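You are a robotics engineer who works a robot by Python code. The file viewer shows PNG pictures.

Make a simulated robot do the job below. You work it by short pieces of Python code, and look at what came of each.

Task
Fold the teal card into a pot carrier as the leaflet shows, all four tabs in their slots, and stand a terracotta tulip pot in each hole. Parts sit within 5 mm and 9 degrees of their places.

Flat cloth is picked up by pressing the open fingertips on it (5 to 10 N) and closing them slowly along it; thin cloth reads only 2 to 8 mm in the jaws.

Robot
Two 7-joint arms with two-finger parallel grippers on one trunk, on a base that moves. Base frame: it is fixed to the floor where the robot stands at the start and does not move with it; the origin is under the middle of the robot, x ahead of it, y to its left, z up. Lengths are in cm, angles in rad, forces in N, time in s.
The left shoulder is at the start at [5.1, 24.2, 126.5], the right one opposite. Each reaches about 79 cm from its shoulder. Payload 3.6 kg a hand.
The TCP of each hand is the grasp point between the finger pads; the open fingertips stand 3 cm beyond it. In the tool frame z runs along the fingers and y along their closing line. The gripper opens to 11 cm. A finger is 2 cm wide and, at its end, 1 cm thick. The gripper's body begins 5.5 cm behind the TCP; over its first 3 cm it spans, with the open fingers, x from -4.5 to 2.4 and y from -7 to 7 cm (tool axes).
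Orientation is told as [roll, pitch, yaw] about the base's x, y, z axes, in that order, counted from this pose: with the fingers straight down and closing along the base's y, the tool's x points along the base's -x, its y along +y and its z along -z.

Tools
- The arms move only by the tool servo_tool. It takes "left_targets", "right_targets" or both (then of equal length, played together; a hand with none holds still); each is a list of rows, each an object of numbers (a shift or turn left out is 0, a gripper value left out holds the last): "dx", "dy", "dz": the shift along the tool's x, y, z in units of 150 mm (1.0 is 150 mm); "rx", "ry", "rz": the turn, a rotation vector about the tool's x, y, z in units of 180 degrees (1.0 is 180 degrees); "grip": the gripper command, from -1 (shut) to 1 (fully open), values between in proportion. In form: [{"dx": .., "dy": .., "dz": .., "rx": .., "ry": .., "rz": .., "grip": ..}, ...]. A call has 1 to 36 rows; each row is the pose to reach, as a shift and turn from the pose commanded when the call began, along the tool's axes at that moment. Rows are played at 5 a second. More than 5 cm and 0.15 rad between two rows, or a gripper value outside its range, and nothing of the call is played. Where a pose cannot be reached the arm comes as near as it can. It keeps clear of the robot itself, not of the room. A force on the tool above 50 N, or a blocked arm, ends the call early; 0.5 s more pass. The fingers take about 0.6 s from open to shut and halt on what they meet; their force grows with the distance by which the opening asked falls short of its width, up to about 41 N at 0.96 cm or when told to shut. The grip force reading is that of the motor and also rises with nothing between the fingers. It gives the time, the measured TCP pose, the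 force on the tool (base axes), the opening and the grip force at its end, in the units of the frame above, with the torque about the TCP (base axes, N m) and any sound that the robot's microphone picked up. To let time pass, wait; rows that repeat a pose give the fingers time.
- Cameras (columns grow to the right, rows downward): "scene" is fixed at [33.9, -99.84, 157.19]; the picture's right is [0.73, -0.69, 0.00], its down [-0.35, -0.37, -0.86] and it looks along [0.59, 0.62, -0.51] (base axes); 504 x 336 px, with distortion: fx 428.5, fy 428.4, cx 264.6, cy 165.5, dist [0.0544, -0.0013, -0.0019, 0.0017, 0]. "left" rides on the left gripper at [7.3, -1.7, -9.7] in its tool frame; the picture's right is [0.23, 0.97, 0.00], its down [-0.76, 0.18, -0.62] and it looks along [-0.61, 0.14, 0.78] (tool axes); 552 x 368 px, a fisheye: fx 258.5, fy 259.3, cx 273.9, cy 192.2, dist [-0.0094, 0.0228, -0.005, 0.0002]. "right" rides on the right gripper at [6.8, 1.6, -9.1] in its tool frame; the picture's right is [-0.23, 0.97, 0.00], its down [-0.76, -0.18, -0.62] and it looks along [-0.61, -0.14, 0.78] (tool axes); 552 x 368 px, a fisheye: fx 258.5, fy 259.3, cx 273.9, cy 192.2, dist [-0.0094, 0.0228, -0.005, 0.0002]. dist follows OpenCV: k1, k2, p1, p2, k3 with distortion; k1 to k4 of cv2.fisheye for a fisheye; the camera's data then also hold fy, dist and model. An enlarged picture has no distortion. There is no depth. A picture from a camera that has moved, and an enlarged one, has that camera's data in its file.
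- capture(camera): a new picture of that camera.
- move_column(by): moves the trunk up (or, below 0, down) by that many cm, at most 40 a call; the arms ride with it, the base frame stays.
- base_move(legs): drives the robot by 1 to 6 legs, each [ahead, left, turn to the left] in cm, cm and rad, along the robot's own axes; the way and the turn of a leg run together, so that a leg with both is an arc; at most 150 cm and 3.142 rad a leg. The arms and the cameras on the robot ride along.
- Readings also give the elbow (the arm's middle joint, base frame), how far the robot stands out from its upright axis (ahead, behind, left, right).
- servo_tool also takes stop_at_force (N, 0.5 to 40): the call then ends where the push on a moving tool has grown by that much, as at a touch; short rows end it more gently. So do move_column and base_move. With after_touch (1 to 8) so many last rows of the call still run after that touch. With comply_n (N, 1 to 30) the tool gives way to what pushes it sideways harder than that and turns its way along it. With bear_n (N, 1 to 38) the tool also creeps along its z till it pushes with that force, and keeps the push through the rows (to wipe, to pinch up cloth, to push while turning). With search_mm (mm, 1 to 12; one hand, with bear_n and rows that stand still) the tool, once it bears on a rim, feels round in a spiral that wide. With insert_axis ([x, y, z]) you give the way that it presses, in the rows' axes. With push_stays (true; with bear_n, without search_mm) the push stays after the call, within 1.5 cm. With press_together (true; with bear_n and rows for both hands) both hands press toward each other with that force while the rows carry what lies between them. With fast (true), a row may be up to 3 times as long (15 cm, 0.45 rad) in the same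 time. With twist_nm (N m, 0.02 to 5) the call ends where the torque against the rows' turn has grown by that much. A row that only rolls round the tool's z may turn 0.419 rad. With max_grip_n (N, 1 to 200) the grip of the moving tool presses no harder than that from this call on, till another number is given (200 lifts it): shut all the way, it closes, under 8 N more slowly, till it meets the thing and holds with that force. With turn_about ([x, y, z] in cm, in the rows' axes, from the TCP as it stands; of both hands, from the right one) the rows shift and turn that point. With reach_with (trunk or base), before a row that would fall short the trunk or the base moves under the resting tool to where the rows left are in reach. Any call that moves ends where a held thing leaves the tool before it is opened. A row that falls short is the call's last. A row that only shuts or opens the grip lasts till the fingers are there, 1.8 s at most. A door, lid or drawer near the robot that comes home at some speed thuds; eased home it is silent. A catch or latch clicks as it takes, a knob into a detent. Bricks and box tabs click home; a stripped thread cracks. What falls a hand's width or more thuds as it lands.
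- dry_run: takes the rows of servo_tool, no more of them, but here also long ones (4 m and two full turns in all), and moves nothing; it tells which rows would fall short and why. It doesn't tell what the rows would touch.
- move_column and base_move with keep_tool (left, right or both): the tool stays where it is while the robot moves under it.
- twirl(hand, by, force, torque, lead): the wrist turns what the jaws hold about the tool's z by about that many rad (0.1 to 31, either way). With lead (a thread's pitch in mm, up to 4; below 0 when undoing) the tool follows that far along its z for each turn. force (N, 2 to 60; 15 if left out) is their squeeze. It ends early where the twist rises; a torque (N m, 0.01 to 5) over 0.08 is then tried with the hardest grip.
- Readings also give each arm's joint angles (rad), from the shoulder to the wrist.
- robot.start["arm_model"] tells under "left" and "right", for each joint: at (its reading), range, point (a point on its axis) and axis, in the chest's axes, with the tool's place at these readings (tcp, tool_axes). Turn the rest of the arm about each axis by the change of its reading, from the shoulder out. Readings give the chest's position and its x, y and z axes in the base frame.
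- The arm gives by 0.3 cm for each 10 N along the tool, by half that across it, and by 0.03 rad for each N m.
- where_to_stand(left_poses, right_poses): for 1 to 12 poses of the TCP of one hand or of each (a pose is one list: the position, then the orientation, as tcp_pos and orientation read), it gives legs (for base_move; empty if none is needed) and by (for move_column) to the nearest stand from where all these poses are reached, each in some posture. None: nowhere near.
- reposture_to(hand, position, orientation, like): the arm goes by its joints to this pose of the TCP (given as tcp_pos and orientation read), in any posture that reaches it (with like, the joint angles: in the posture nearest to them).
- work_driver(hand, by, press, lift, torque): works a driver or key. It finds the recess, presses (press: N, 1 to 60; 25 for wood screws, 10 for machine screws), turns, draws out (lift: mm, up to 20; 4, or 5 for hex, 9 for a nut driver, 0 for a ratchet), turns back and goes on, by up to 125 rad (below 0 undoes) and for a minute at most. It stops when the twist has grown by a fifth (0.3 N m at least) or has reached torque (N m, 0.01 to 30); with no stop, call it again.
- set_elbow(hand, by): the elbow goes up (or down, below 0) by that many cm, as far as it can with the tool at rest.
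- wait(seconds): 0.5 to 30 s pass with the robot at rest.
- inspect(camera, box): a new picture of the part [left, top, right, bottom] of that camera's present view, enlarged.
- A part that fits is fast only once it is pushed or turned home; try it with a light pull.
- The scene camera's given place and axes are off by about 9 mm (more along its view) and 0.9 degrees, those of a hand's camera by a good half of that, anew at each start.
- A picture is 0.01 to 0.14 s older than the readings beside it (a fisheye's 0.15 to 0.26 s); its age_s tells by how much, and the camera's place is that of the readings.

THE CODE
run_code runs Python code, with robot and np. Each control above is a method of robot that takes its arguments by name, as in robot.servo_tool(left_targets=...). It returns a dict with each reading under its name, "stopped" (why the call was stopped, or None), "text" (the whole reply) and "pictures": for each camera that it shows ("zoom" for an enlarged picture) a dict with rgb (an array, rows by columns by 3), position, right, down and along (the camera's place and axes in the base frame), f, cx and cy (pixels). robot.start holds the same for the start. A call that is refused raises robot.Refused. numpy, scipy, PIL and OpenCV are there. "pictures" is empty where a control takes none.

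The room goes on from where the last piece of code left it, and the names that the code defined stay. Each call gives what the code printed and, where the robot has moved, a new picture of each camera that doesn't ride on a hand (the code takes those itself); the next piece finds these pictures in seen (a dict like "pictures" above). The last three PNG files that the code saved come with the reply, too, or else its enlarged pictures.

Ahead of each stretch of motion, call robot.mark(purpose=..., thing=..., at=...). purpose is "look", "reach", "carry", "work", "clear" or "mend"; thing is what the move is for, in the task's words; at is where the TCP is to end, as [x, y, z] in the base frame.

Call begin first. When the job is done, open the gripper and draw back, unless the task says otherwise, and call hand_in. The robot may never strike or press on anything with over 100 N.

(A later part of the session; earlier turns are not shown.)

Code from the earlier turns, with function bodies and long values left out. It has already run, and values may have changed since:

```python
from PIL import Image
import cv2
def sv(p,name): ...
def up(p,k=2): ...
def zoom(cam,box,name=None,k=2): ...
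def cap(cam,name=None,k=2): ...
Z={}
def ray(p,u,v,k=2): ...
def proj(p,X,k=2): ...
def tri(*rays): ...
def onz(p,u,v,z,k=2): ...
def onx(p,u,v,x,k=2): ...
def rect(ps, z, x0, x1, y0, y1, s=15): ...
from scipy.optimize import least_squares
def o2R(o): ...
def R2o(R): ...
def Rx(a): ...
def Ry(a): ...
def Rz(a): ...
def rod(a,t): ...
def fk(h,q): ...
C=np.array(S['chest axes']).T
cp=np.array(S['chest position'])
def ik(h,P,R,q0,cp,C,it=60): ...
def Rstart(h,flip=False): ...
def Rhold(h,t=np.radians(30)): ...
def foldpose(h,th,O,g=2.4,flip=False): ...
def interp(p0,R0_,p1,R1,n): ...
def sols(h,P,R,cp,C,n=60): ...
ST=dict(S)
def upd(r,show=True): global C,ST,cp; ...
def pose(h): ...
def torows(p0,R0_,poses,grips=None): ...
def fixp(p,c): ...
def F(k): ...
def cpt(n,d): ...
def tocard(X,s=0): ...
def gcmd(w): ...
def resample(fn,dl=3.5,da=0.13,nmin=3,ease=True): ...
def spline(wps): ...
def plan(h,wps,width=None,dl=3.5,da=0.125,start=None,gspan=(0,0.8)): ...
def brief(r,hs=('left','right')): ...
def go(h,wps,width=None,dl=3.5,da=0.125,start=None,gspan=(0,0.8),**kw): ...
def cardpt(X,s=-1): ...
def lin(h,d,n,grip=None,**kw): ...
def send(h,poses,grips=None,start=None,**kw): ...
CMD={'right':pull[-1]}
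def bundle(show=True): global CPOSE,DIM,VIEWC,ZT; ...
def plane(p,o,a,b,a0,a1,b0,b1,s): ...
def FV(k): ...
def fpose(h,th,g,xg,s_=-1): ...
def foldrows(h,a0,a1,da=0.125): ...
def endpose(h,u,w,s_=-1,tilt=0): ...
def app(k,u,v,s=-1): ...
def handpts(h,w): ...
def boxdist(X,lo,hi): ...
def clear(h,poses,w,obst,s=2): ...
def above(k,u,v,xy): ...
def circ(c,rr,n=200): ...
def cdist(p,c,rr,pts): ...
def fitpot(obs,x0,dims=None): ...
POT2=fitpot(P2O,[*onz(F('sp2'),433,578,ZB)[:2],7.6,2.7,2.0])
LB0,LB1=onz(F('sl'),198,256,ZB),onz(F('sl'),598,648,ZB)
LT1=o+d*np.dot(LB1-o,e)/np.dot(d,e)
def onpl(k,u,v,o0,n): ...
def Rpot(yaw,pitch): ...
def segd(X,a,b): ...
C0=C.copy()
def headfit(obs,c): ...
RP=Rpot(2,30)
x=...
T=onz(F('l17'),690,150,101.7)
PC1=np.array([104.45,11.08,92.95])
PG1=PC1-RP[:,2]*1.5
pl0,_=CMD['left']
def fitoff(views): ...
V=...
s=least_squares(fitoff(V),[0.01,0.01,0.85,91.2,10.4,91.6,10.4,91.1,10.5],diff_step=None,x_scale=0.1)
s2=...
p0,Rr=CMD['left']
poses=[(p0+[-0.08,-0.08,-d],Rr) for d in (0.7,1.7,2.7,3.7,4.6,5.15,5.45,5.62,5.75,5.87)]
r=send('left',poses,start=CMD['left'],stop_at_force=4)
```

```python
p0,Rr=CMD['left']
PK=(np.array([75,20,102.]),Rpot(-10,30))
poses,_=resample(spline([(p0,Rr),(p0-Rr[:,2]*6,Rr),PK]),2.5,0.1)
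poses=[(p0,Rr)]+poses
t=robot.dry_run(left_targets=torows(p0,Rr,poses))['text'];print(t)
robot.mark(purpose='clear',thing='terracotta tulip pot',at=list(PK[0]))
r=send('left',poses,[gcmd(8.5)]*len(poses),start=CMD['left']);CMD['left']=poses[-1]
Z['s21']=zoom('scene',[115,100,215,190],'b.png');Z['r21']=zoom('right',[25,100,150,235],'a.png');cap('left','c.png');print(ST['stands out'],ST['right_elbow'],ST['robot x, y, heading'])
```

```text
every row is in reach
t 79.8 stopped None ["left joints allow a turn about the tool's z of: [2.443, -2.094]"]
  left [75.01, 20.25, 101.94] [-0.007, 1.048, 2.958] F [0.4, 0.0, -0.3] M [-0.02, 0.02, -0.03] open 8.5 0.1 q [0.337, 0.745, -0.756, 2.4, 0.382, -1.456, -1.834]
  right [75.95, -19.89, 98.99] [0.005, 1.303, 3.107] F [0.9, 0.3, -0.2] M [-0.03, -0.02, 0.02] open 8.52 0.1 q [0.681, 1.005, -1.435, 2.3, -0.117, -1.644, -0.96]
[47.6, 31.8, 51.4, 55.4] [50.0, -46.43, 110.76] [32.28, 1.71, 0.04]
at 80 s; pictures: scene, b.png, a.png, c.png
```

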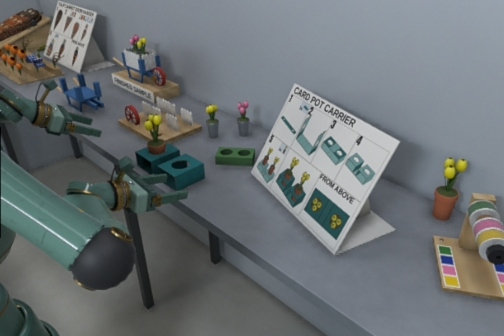

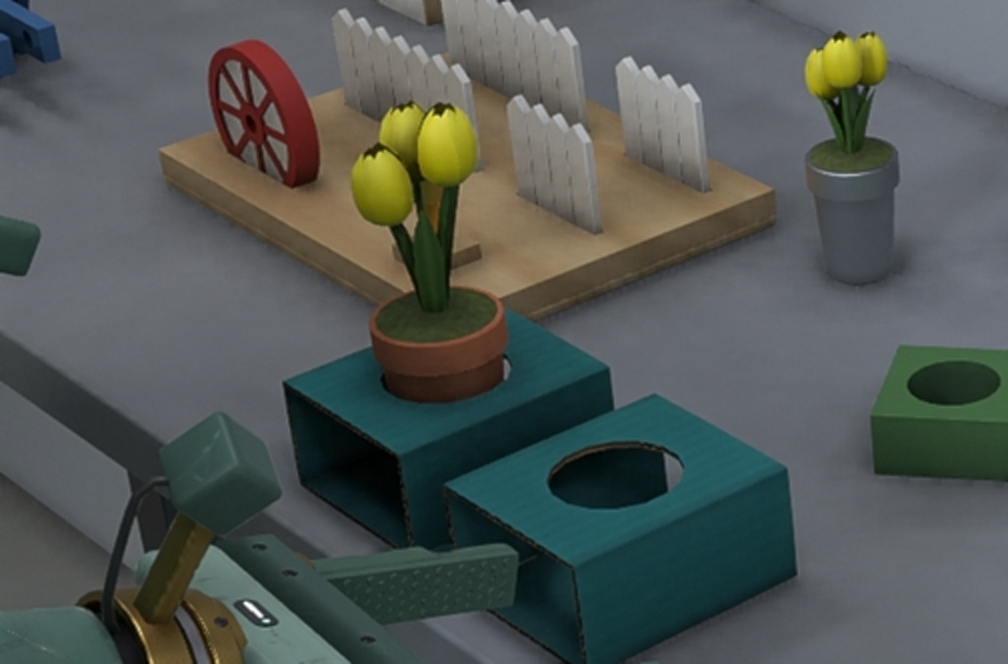

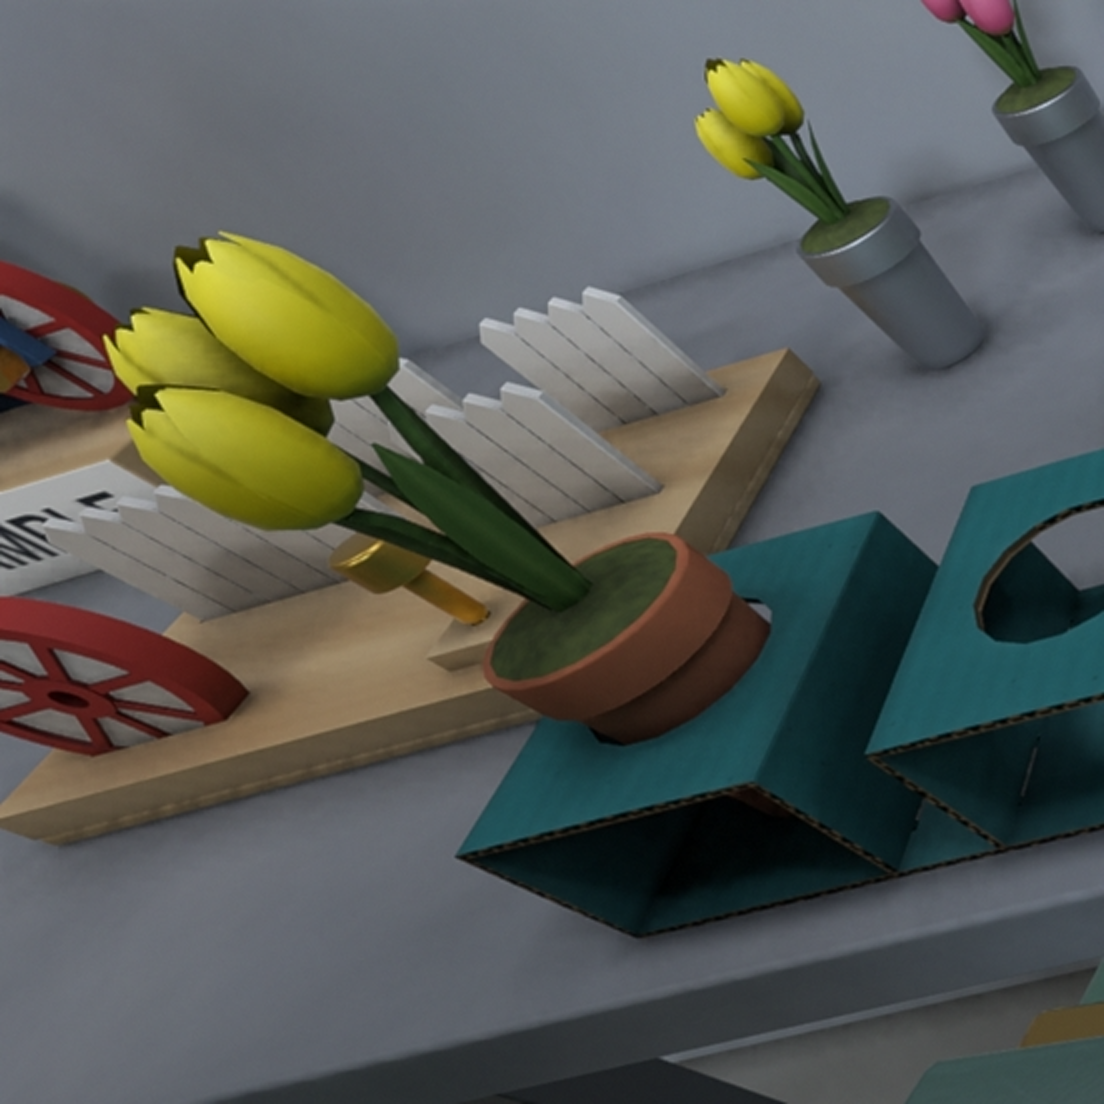

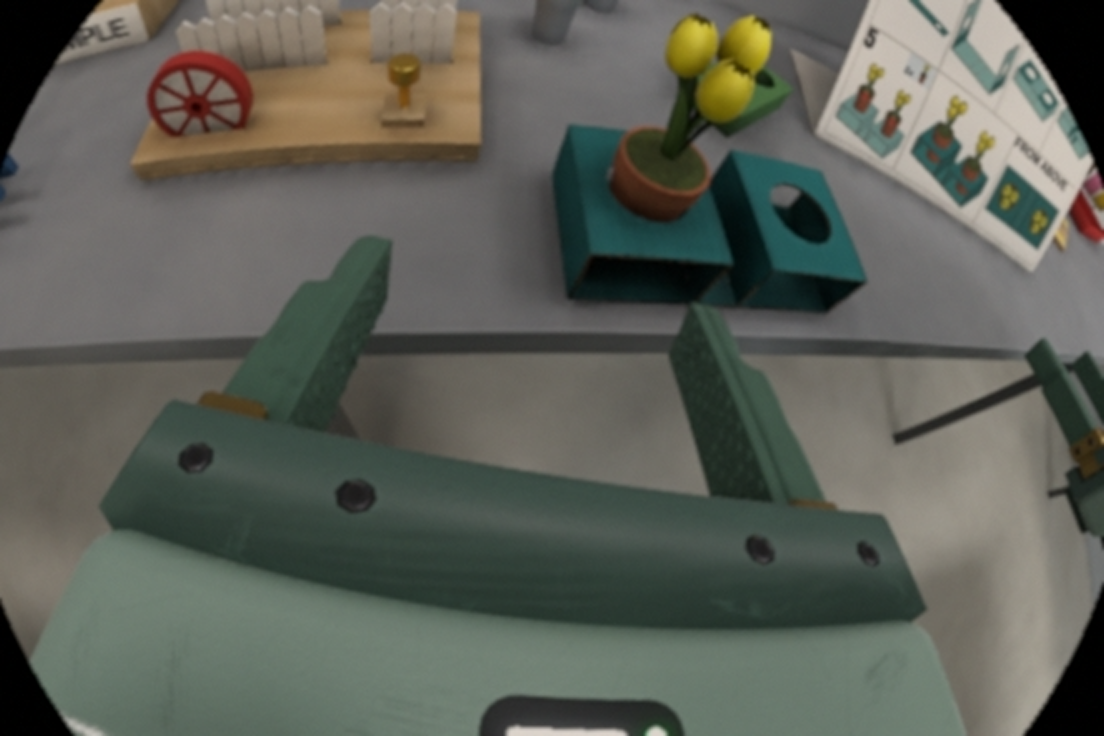

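```python
robot.mark(purpose='reach',thing='terracotta tulip pot',at=[90,-65,99])
r=upd(robot.base_move(legs=[[12.2,-45.5,0]]),False);brief(r);print(r['robot x, y, heading'])
Z['rw']=cap('right','a.png');Z['r22']=zoom('right',[170,0,400,130],'b.png');cap('left','c.png');
```

```text
t 83.0 stopped None []
  left [88.99, -25.2, 101.85] [-0.009, 1.048, 2.956] F [0.4, -0.2, -1.0] M [0.01, 0.03, 0.0] open 8.5 0.0 q [0.337, 0.747, -0.756, 2.4, 0.382, -1.456, -1.834]
  right [89.88, -65.11, 98.93] [0.004, 1.303, 3.104] F [-0.6, -0.5, 0.2] M [0.02, 0.0, 0.01] open 8.52 0.1 q [0.681, 1.005, -1.435, 2.3, -0.117, -1.644, -0.96]
[46.01, -42.86, 0.043]
at 83 s; pictures: scene, a.png, b.png, c.png
```

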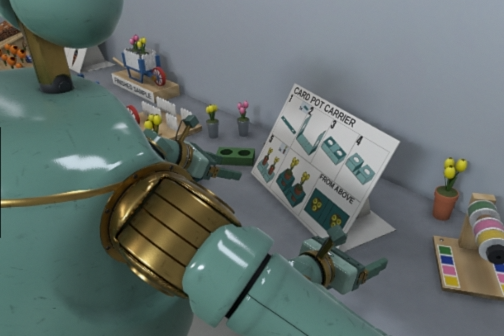

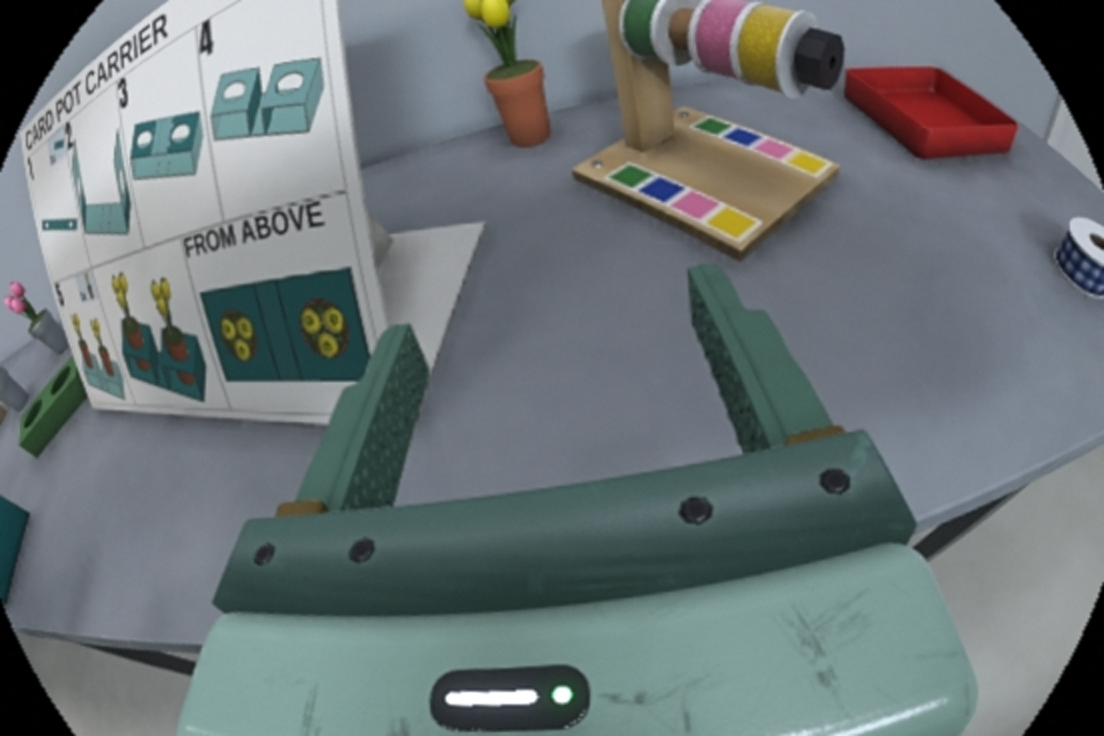

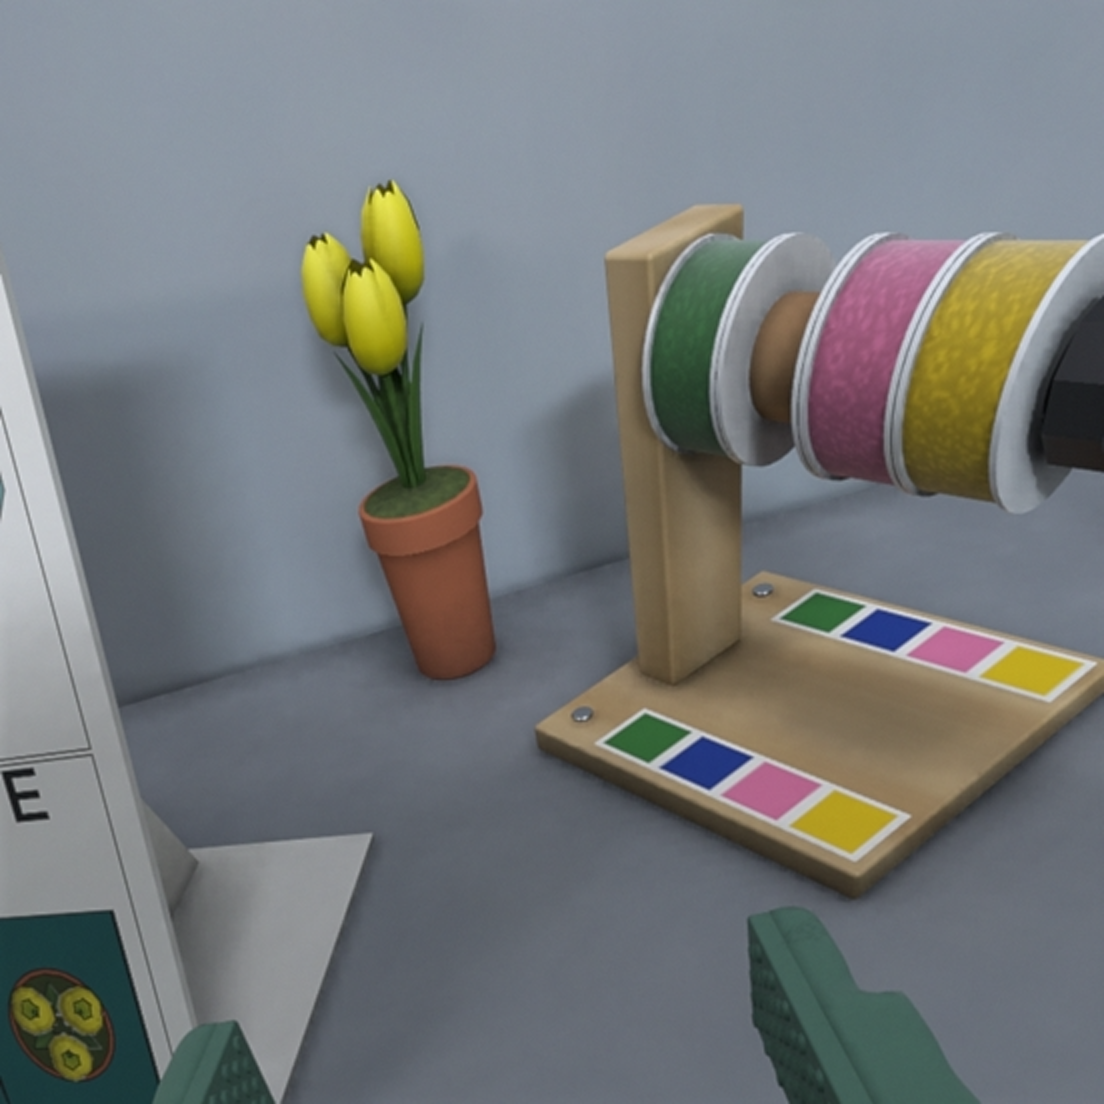

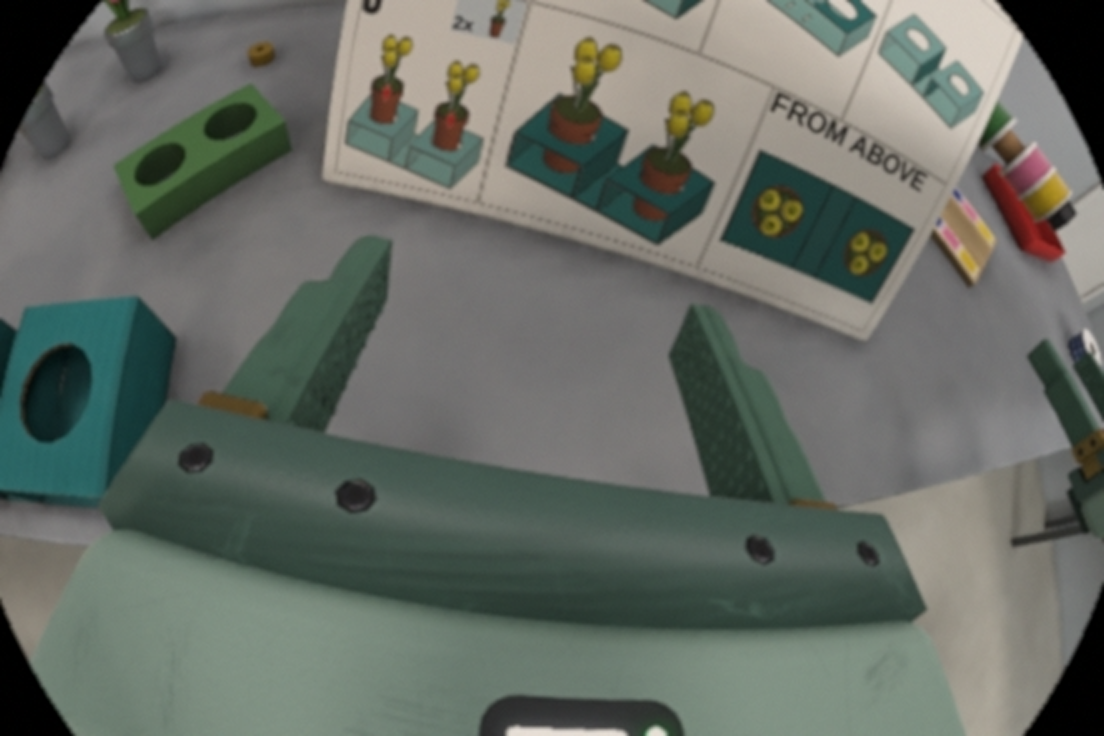

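```python
x2=fitpot([('r22','t',[(359,512),(476,473),(385,523),(430,516),(462,497),(440,465)]),('r22','b',[(421,671),(442,680),(475,672),(495,652)])],POT2[:2],dims=(7.63,2.77,2.07))
print('post',onz(F('r22'),639,668,86.93),onz(F('r22'),672,685,86.93),tri(ray(F('r22'),606,256),ray(F('sr'),712,67)),'base',onz(F('r22'),537,729,86.93),'foot',onz(F('r22'),373,833,86.05))
nL=np.cross(LB1-LB0,LT1-LB1);nL/=np.linalg.norm(nL)
for k,u,v in (('r22',0,240),('r22',140,800),('r22',195,1025),('rw',338,0)): print('edge',onpl(k,u,v,LB1+[0.4,0,0],nL))
for uv,z in (((361,266),101.75),((381,190),103.2),((318,240),102.5)):
    print(headfit([('r22',uv)],x2)[:2],onx(F('r22'),*uv,x2[0]+(-1.6 if z<102 else 0.8))-np.r_[x2,0])
print('spool',onz(F('rw'),1080,270,86))
RP2=Rpot(-1,17);PC2=np.r_[(x2+POT2[:2])/2,92.9];PG2=PC2-RP2[:,2]*1.6
p0,Rr=pose('right')
for adv in (7,9,11,13):
    sh=np.array([adv,0,0])
    ps_,_=resample(spline([(p0,Rr),(PG2-sh-RP2[:,2]*8,RP2),(PG2-sh,RP2)]),3,0.1)
    q=np.array(ST['right_joint angles'])
    for p,R in ps_: q,e,el=ik('right',p,R,q,cp,C)
    print(adv,q,robot.dry_run(right_targets=torows(p0,Rr,ps_))['text'][:120])
```

```text
[130.93 -64.65] 2.0357158360258856
post [123.45 -72.93  86.93] [121.36 -74.    86.93] (array([121.7 , -72.65, 101.66]), [0.12, 0.12]) base [120.65 -67.76  86.93] foot [117.32 -59.73  86.05]
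edge [111.02 -57.79 107.17]
edge [105.23 -56.3   96.92]
edge [102.07 -55.44  91.3 ]
edge [111.16 -57.73 107.39]
(np.float64(181.11004565116846), np.float64(101.87382573232709)) [ -1.6   -0.03 101.87]
(np.float64(239.34782259044582), np.float64(103.54355172570902)) [  0.8   -1.35 103.34]
(np.float64(64.97263609906723), np.float64(102.59100078638106)) [  0.8    1.46 102.57]
spool [ 100.08 -106.59   86.  ]
7 [ 1.15  0.27 -1.5   0.61 -0.36 -0.49 -1.04] every row is in reach
9 [ 1.13  0.38 -1.5   0.84 -0.26 -0.62 -1.08] every row is in reach
11 [ 1.1   0.45 -1.5   1.   -0.21 -0.72 -1.1 ] every row is in reach
13 [ 1.08  0.52 -1.49  1.13 -0.18 -0.8  -1.1 ] every row is in reach
at 83 s; pictures: scene
```

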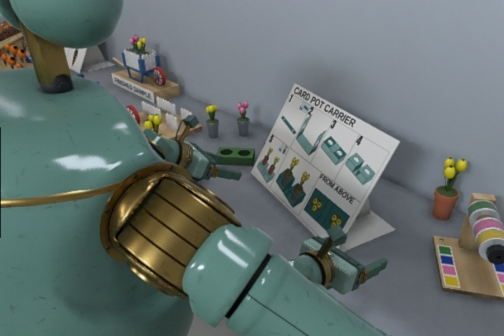

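```python
def ring(c,a,rr,n=36):
    u=np.cross(a,[0.1,0.2,1]);u/=np.linalg.norm(u);v=np.cross(a,u);t=np.linspace(0,2*np.pi,n)[:,None];return c+rr*(np.cos(t)*u+np.sin(t)*v)
def wristrings(h,q,cp_,C_):
    p,R,pts,axs=fk(h,q);W=C_@pts[5]+cp_;z=C_@R[:,2]
    a6=C_@axs[5];a6=a6 if a6@z<0 else -a6
    a5=C_@(pts[4]-pts[5]);a5/=np.linalg.norm(a5)
    return [ring(W+d*a6,a6,5.0) for d in (2,4)]+[ring(W+7*a6,a6,4.3)]+[ring(W+6.5*z,z,4.0)]+[ring(W+d*a5,a5,4.0) for d in (12,20)]
cpo=np.array([35.22,2.07,126.64]);ims=[]
for k in ('s17','r17'):
    im=up(Z[k]).copy()
    for rg in wristrings('left',[0.892,0.079,-0.916,1.107,0.105,-1.063,-1.841],cpo,C0):
        cv2.polylines(im,[proj(F(k),rg).astype(np.int32)],True,(255,0,0),1)
    ims.append(im)
im=up(Z['sa']).copy()
for rg in wristrings('left',[0.405,0.173,-1.218,1.401,-0.941,-1.306,-0.988],cpo,C0): cv2.polylines(im,[proj(F('sa'),rg).astype(np.int32)],True,(255,0,0),1)
Image.fromarray(ims[0]).save('a.png');Image.fromarray(im).save('b.png')
E0,E1=LB1+[0.4,-0.2,0],LT1+[0.4,-0.3,0]
PC2=np.r_[130.8,-64.55,92.9]
for yaw,pitch in ((0,15),(-1,17)):
    RP2=Rpot(yaw,pitch);PG2=PC2-RP2[:,2]*1.6;sh=np.array([10.,0,0])
    ps_,_=resample(spline([(p0+sh,Rr),(PG2-RP2[:,2]*8,RP2),(PG2,RP2),(PG2+[-1,0,3],RP2)]),3,0.1)
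    q=np.array(ST['right_joint angles']);o=[]
    for p,R in ps_:
        q,e,el=ik('right',p,R,q,cp+sh,C);X=np.vstack(wristrings('right',q,cp+sh,C));Hn=p+np.clip(handpts('right',8.5),[-9,-6.3,-30],[12,6.3,9])@R.T
        o.append([p[0],segd(X,E0,E1),X[:,2].min(),segd(Hn,E0,E1),segd(Hn,np.array([123.4,-72.8,87]),np.array([123.4,-72.8,101])),Hn[:,2].min()])
    print(np.array(o).T)
```

```text
[[100.8  102.62 105.36 108.09 110.82 113.53 116.25 118.95 121.65 124.33 127.   129.17 128.63 128.25]
 [ 17.28  15.65  13.23  10.83   8.5    6.34   4.6    3.86   4.66   4.91   4.71   4.98   4.34   4.14]
 [ 96.4   96.16  95.76  95.32  94.83  94.31  93.76  93.19  92.61  91.96  91.26  91.05  92.72  93.52]
 [  4.06   3.37   2.61   2.42   1.93   1.41   1.44   1.32   2.4    3.67   3.55   3.36   3.45   3.21]
 [ 19.8   17.98  15.26  12.58   9.93   7.37   5.     3.25   2.55   2.5    2.24   1.96   1.95   1.96]
 [ 95.95  95.75  95.41  95.01  94.56  94.07  93.55  93.    92.43  91.77  91.04  90.79  92.55  93.39]]
[[100.8  102.64 105.39 108.13 110.86 113.59 116.31 119.02 121.73 124.4  127.04 129.19 128.65 128.27]
 [ 17.29  15.68  13.25  10.84   8.47   6.23   4.34   3.43   4.23   4.16   3.86   4.16   3.63   3.4 ]
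 [ 96.47  96.37  96.14  95.84  95.47  95.05  94.59  94.1   93.59  92.87  92.05  91.71  93.4   94.22]
 [  4.04   3.31   2.49   2.26   1.76   1.14   1.17   0.95   2.22   3.24   3.09   2.89   3.01   2.83]
 [ 19.8   17.98  15.28  12.6    9.96   7.42   5.07   3.36   2.69   2.65   2.35   2.08   2.07   2.07]
 [ 96.01  95.9   95.68  95.36  94.98  94.54  94.05  93.53  92.99  92.27  91.43  91.07  92.83  93.67]]
at 83 s; pictures: a.png, b.png
```

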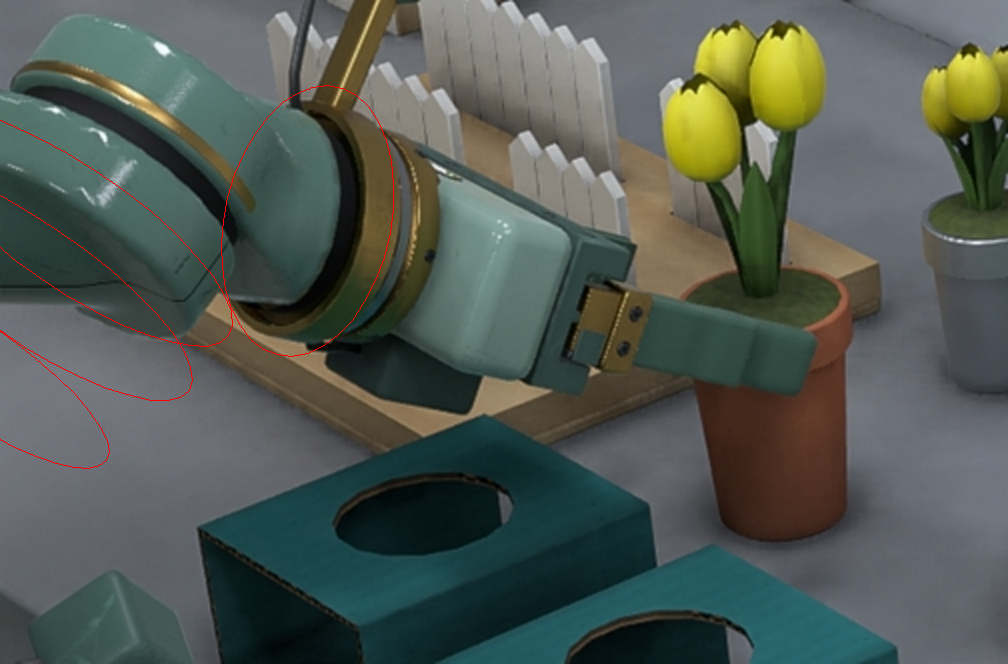

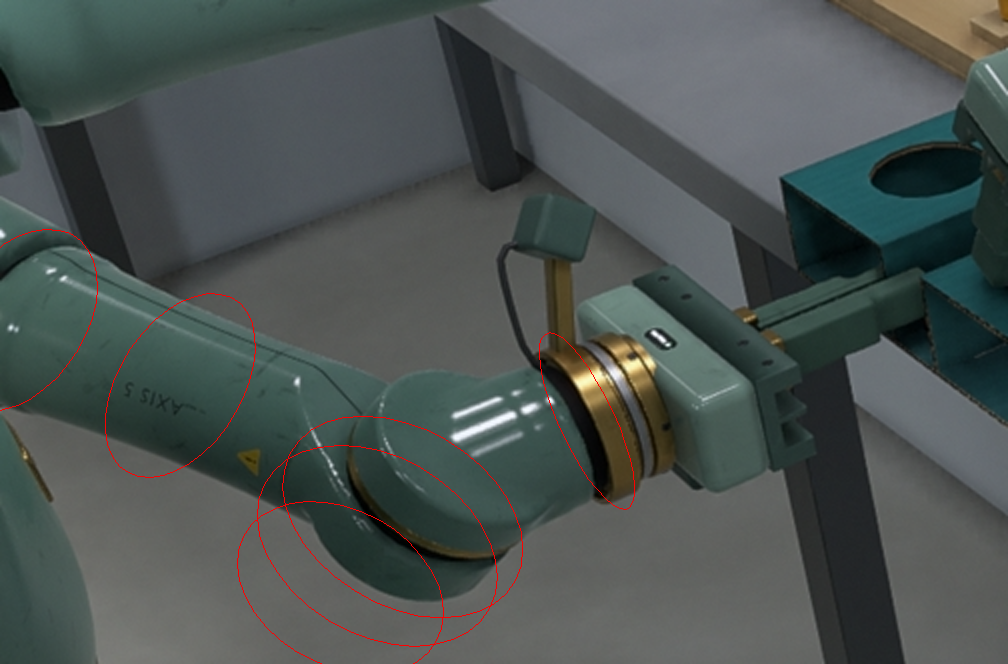

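```python
RP2=Rpot(0,15);PG2=PC2-RP2[:,2]*1.6
def lane(ps_,w):
    q=np.array(ST['right_joint angles']);o=[]
    for p,R in ps_:
        q,e,el=ik('right',p,R,q,cp,C);W=p-19*R[:,2];Hn=p+np.clip(handpts('right',w),[-9,-6.3,-30],[12,6.3,9])@R.T
        o.append([*p,segd(W,E0,E1)-5.3,segd(Hn,E0,E1),min(segd(Hn,np.array([123.4,-72.8,87]),np.array([123.4,-72.8,101])),segd(Hn,np.array([122.5,-75.5,97.5]),np.array([110,-84,98]))-3.1)])
    print(np.array(o).T);return np.array(o)[:,3:].min()
robot.mark(purpose='reach',thing='terracotta tulip pot',at=list(PG2))
r=upd(robot.base_move(legs=[[10,-1.2,0]]),False);brief(r);print(r['robot x, y, heading'])
p0,Rr=pose('right')
ps_,_=resample(spline([(p0,Rr),(np.array([113,-66.2,94.6]),RP2),(PG2+[-5,0,0.4],RP2)]),2.5,0.1)
m=lane(ps_+[(PG2,RP2)],7.8)
t=robot.dry_run(right_targets=torows(p0,Rr,ps_+[(PG2,RP2)]))['text'];print(m,t)
if 'every row' in t and m>1.5 and not r['stopped']:
    r=send('right',ps_,[gcmd(7.8)]*len(ps_));CMD['right']=ps_[-1];print(ps_[-1][0])
Z['r23']=zoom('right',[150,0,400,230],'a.png');zoom('scene',[300,130,504,290],'b.png');cap('right','c.png');
```

```text
t 84.7 stopped None []
  left [98.81, -25.85, 101.92] [-0.006, 1.047, 2.958] F [-0.4, -0.1, 0.1] M [0.01, -0.01, -0.03] open 8.5 0.0 q [0.337, 0.745, -0.756, 2.4, 0.382, -1.456, -1.834]
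  right [99.85, -65.85, 98.98] [0.005, 1.304, 3.105] F [-0.2, -0.1, -0.6] M [-0.02, 0.0, -0.01] open 8.52 0.1 q [0.681, 1.005, -1.435, 2.3, -0.117, -1.644, -0.96]
[56.13, -43.74, 0.034]
[[100.54 101.94 104.05 106.21 108.4  110.64 112.91 115.2  117.48 119.74 122.   123.5  124.25 129.25]
 [-65.9  -65.99 -66.09 -66.15 -66.19 -66.2  -66.2  -66.11 -65.86 -65.49 -65.04 -64.72 -64.55 -64.55]
 [ 98.65  98.01  97.1   96.28  95.57  95.01  94.61  94.33  94.09  93.89  93.76  93.72  93.71  93.31]
 [ 19.98  18.64  16.65  14.71  12.85  11.1    9.48   7.88   6.33   4.89   3.65   2.99   2.73   3.54]
 [  5.21   4.84   4.37   4.39   4.13   3.37   3.37   3.21   2.98   2.64   3.66   3.88   3.75   3.42]
 [ 11.39  10.51   9.24   8.05   6.9    5.78   4.67   3.65   2.93   2.46   2.37   2.68   2.4    1.59]]
1.59072219417043 every row is in reach
t 87.7 stopped None ["right joints allow a turn about the tool's z of: [4.887, -2.793]"]
  left [98.94, -25.92, 101.85] [-0.007, 1.046, 2.959] F [0.2, 0.3, 0.2] M [0.04, 0.0, -0.01] open 8.5 0.0 q [0.337, 0.745, -0.756, 2.398, 0.38, -1.452, -1.834]
  right [124.33, -64.56, 93.8] [0.008, 1.31, -3.131] F [0.3, -0.2, -0.3] M [-0.03, 0.0, -0.02] open 7.82 0.0 q [1.04, 0.564, -1.484, 1.248, -0.236, -0.876, -1.049]
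[124.25 -64.55  93.71]
at 88 s; pictures: scene, a.png, b.png, c.png
```

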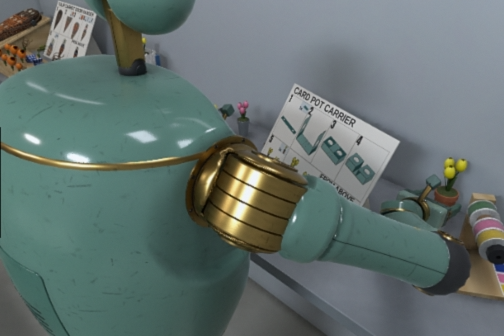

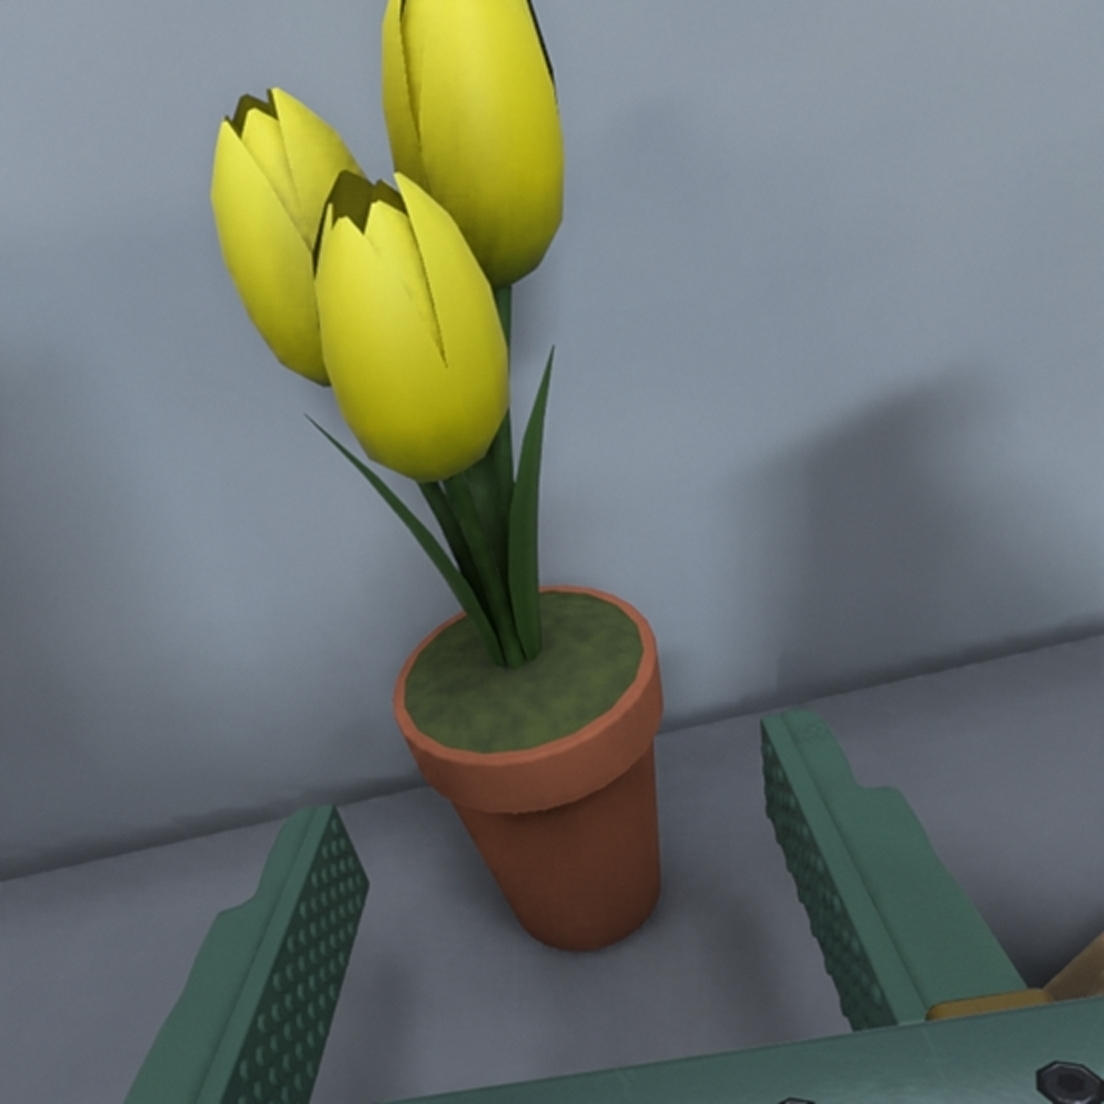

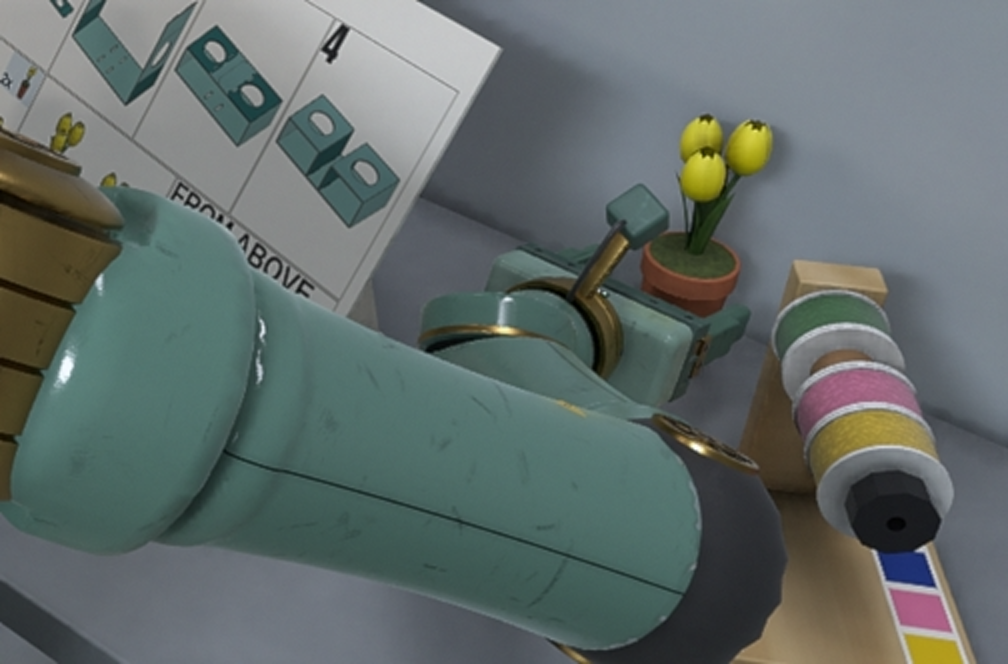

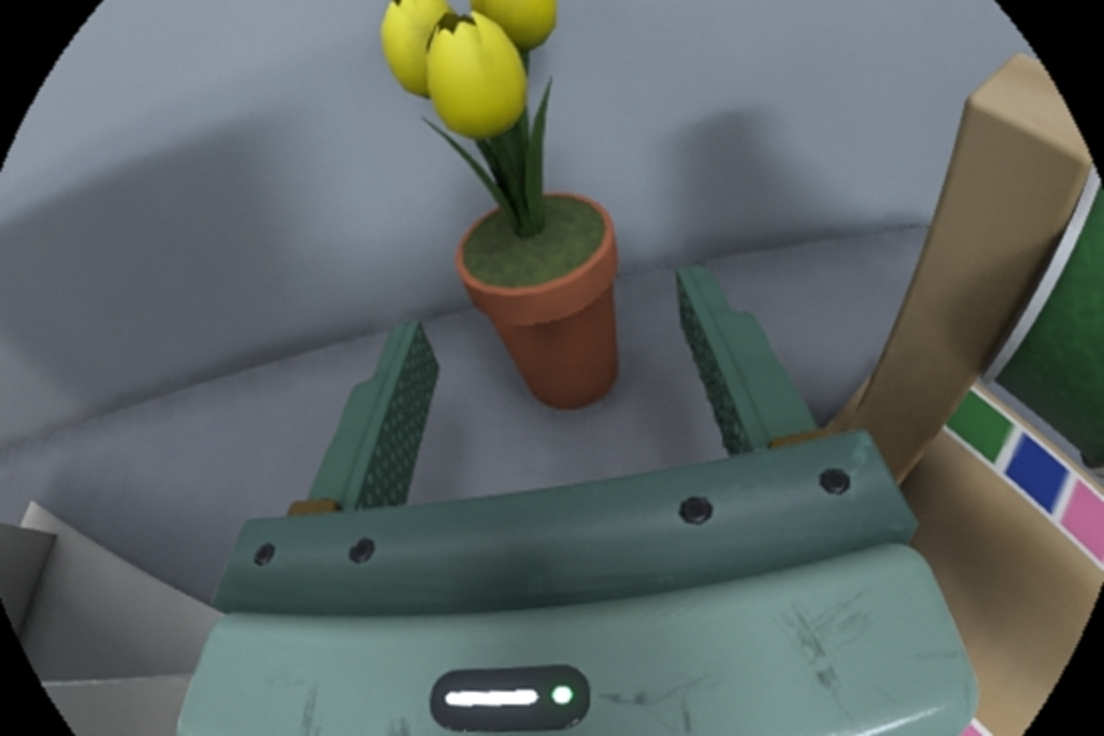

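```python
x2=fitpot([('r23','t',[(394,705),(410,660),(450,621),(570,586),(625,601),(655,640),(640,700),(580,745),(500,765),(440,757),(405,735)]),('r23','b',[(530,933),(555,948),(585,951),(625,937),(655,908)])],POT2[:2],dims=(7.63,2.77,2.07))
print(headfit([('r23',(368,197))],x2),onx(F('r23'),368,197,x2[0]-1.62)-np.r_[x2,0])
PC2=np.r_[x2,92.9];PG2=PC2-RP2[:,2]*1.6
p0,_=CMD['right']
poses,_=resample(spline([(p0,RP2),(PG2,RP2)]),1.3,0.1)
assert abs(x2[1]+64.55)<0.4
robot.mark(purpose='reach',thing='terracotta tulip pot',at=list(PG2))
r=send('right',poses+[(PG2,RP2)],[None]*len(poses)+[-1],start=CMD['right'],max_grip_n=18);CMD['right']=(PG2,RP2)
ZG2=r['right_tcp_pos'][2]
if 5<r['right_opening']<5.8 and not r['stopped']:
    ps_,_=resample(spline([(PG2,RP2),(PG2+[-0.6,0,1.5],RP2),(PG2+[-6,-0.2,2],RP2),(np.array([113,-66.4,96]),RP2),(np.array([100,-66.4,99.6]),RP2)]),2.5,0.1)
    m=lane(ps_,5.6);t=robot.dry_run(right_targets=torows(PG2,RP2,ps_))['text'];print(m,t)
    if m>1.3 and 'every row' in t:
        robot.mark(purpose='carry',thing='terracotta tulip pot',at=list(ps_[-1][0]))
        r=send('right',ps_,start=CMD['right']);CMD['right']=ps_[-1]
zoom('scene',[300,130,504,290],'b.png');cap('right','c.png');
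```

```text
[130.85 -64.19] 5.5675896754056655
(np.float64(15.866513821847994), np.float64(101.38645215372215), array([0., 0.])) [ -1.62  -0.06 102.  ]
t 90.9 stopped None ["right joints allow a turn about the tool's z of: [6.283, -2.618]"]
  left [98.92, -25.91, 101.86] [-0.007, 1.046, 2.957] F [0.8, -0.1, 0.1] M [-0.01, 0.0, -0.01] open 8.5 0.0 q [0.337, 0.747, -0.756, 2.398, 0.38, -1.452, -1.834]
  right [129.3, -64.11, 93.36] [0.004, 1.31, -3.137] F [-0.2, -1.0, 0.8] M [0.02, 0.01, 0.0] open 5.53 14.5 q [1.103, 0.394, -1.497, 0.892, -0.333, -0.665, -1.019]
[[129.11 127.98 125.59 123.2  120.84 118.52 116.21 113.85 111.47 109.12 106.79 104.5  102.24 100.74 100.  ]
 [-64.19 -64.21 -64.28 -64.4  -64.76 -65.36 -65.97 -66.36 -66.4  -66.4  -66.4  -66.4  -66.4  -66.4  -66.4 ]
 [ 94.09  94.99  95.19  95.32  95.48  95.6   95.74  95.92  96.2   96.65  97.24  97.94  98.74  99.31  99.6 ]
 [  2.92   2.37   2.22   2.73   3.95   5.64   7.5    9.33  11.08  12.95  14.93  16.99  19.12  20.56  21.29]
 [  2.98   3.21   3.15   3.22   1.94   2.27   2.94   3.36   3.42   4.25   5.38   5.63   6.16   6.61   6.96]
 [  1.98   1.93   2.23   3.3    3.48   3.46   3.62   4.54   5.79   7.07   8.35   9.63  10.94  11.83  12.27]]
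1.925396579468908 every row is in reach
t 94.3 stopped None ["right joints allow a turn about the tool's z of: [5.934, -2.793]"]
  left [98.93, -25.91, 101.85] [-0.007, 1.046, 2.957] F [-0.4, 0.1, 0.3] M [-0.01, -0.03, 0.05] open 8.5 0.0 q [0.337, 0.747, -0.756, 2.4, 0.384, -1.456, -1.834]
  right [100.0, -66.3, 99.59] [0.004, 1.308, -3.135] F [0.4, 0.0, -0.6] M [0.05, -0.02, 0.01] open 5.5 15.0 q [0.71, 1.054, -1.456, 2.316, -0.143, -1.564, -0.974]
at 94 s; pictures: scene, b.png, c.png
```

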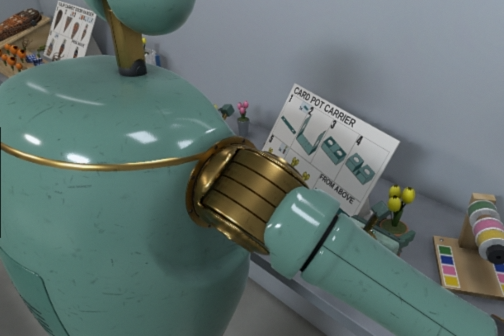

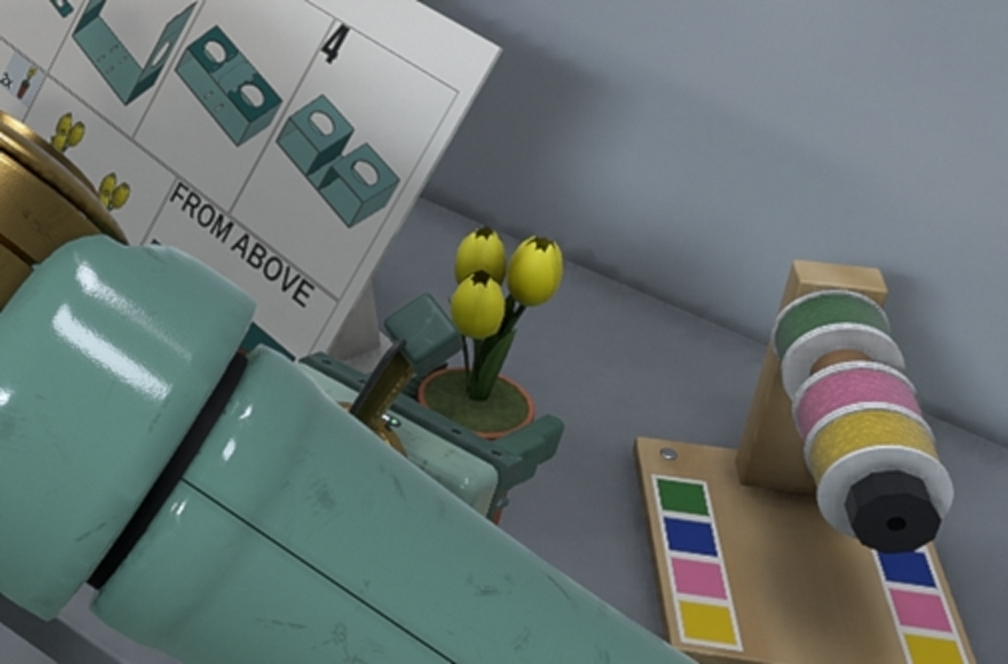

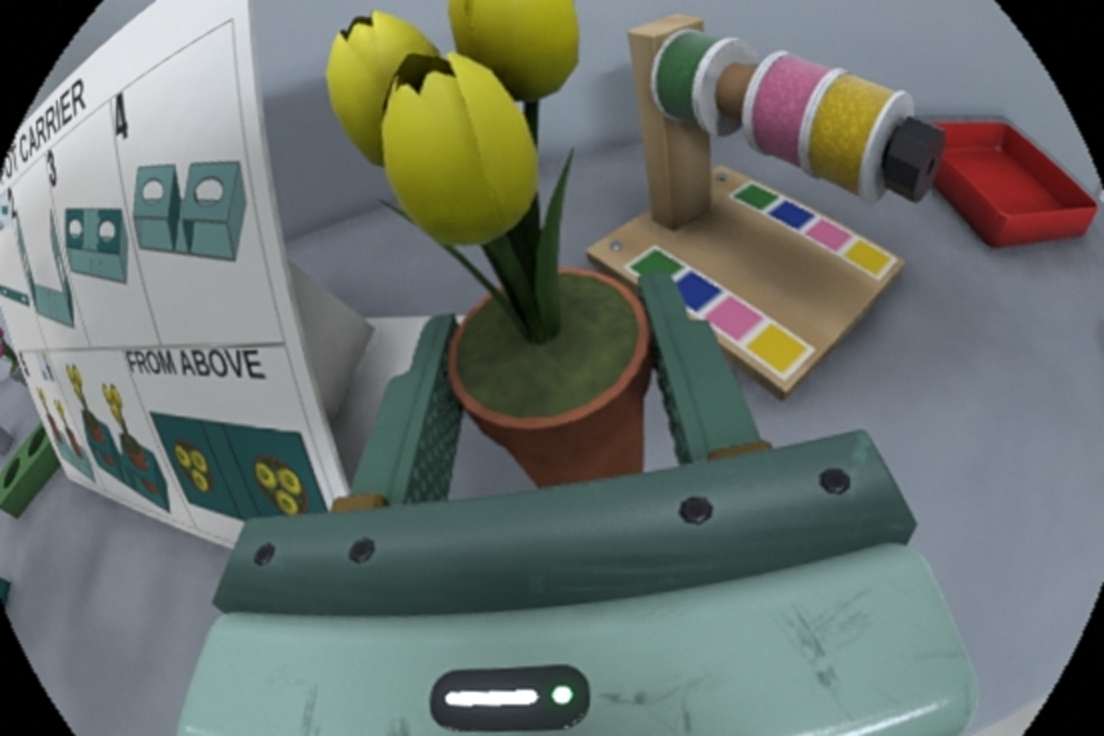

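```python
HRc=np.array([91.5,-1.65,92.9+0.26]);PP2=HRc-RP2[:,2]*1.6
robot.mark(purpose='carry',thing='terracotta tulip pot',at=list(PP2))
r=upd(robot.base_move(legs=[[-12,0.4,0],[-10.3,45.5,0]]),False);brief(r);print(r['robot x, y, heading'])
if not r['stopped'] and r['right_opening']>5:
    p0,Rr=pose('right')
    ps_,_=resample(spline([(p0,Rr),((p0+PP2+[0,0,6])/2+[0,0,0.8],RP2),(PP2+[0,0,5.8],RP2)]),2.5,0.1)
    t=robot.dry_run(right_targets=torows(p0,Rr,ps_+[(PP2,RP2)]))['text'];print(t)
    if 'every row' in t:
        r=send('right',ps_);CMD['right']=ps_[-1];print(ps_[-1][0])
Z['s24']=zoom('scene',[125,105,225,195],'b.png');Z['l24']=zoom('left',[330,20,470,165],'a.png');Z['r24']=zoom('right',[130,60,400,270],'c.png')
```

```text
t 98.8 stopped None []
  left [75.12, 19.16, 101.85] [-0.009, 1.046, 2.957] F [0.1, 0.0, 0.4] M [0.03, -0.02, 0.03] open 8.5 0.0 q [0.337, 0.747, -0.756, 2.4, 0.384, -1.456, -1.834]
  right [76.02, -21.34, 99.58] [0.004, 1.308, -3.137] F [-0.3, 0.5, -1.9] M [0.0, -0.02, 0.02] open 5.5 14.6 q [0.712, 1.058, -1.456, 2.316, -0.143, -1.562, -0.974]
[32.14, 1.18, 0.035]
every row is in reach
t 101.6 stopped None ["right joints allow a turn about the tool's z of: [3.142, -2.793]"]
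  left [75.12, 19.19, 101.85] [-0.007, 1.046, 2.959] F [0.0, 0.5, 0.1] M [-0.01, -0.02, 0.0] open 8.5 0.1 q [0.339, 0.745, -0.754, 2.402, 0.386, -1.457, -1.834]
  right [89.89, -1.66, 99.4] [0.008, 1.309, -3.133] F [0.0, -0.1, -1.4] M [-0.01, 0.0, -0.02] open 5.5 15.2 q [0.944, 0.314, -1.393, 1.637, 0.047, -1.555, -1.161]
[89.95 -1.65 99.37]
at 102 s; pictures: scene, b.png, a.png, c.png
```

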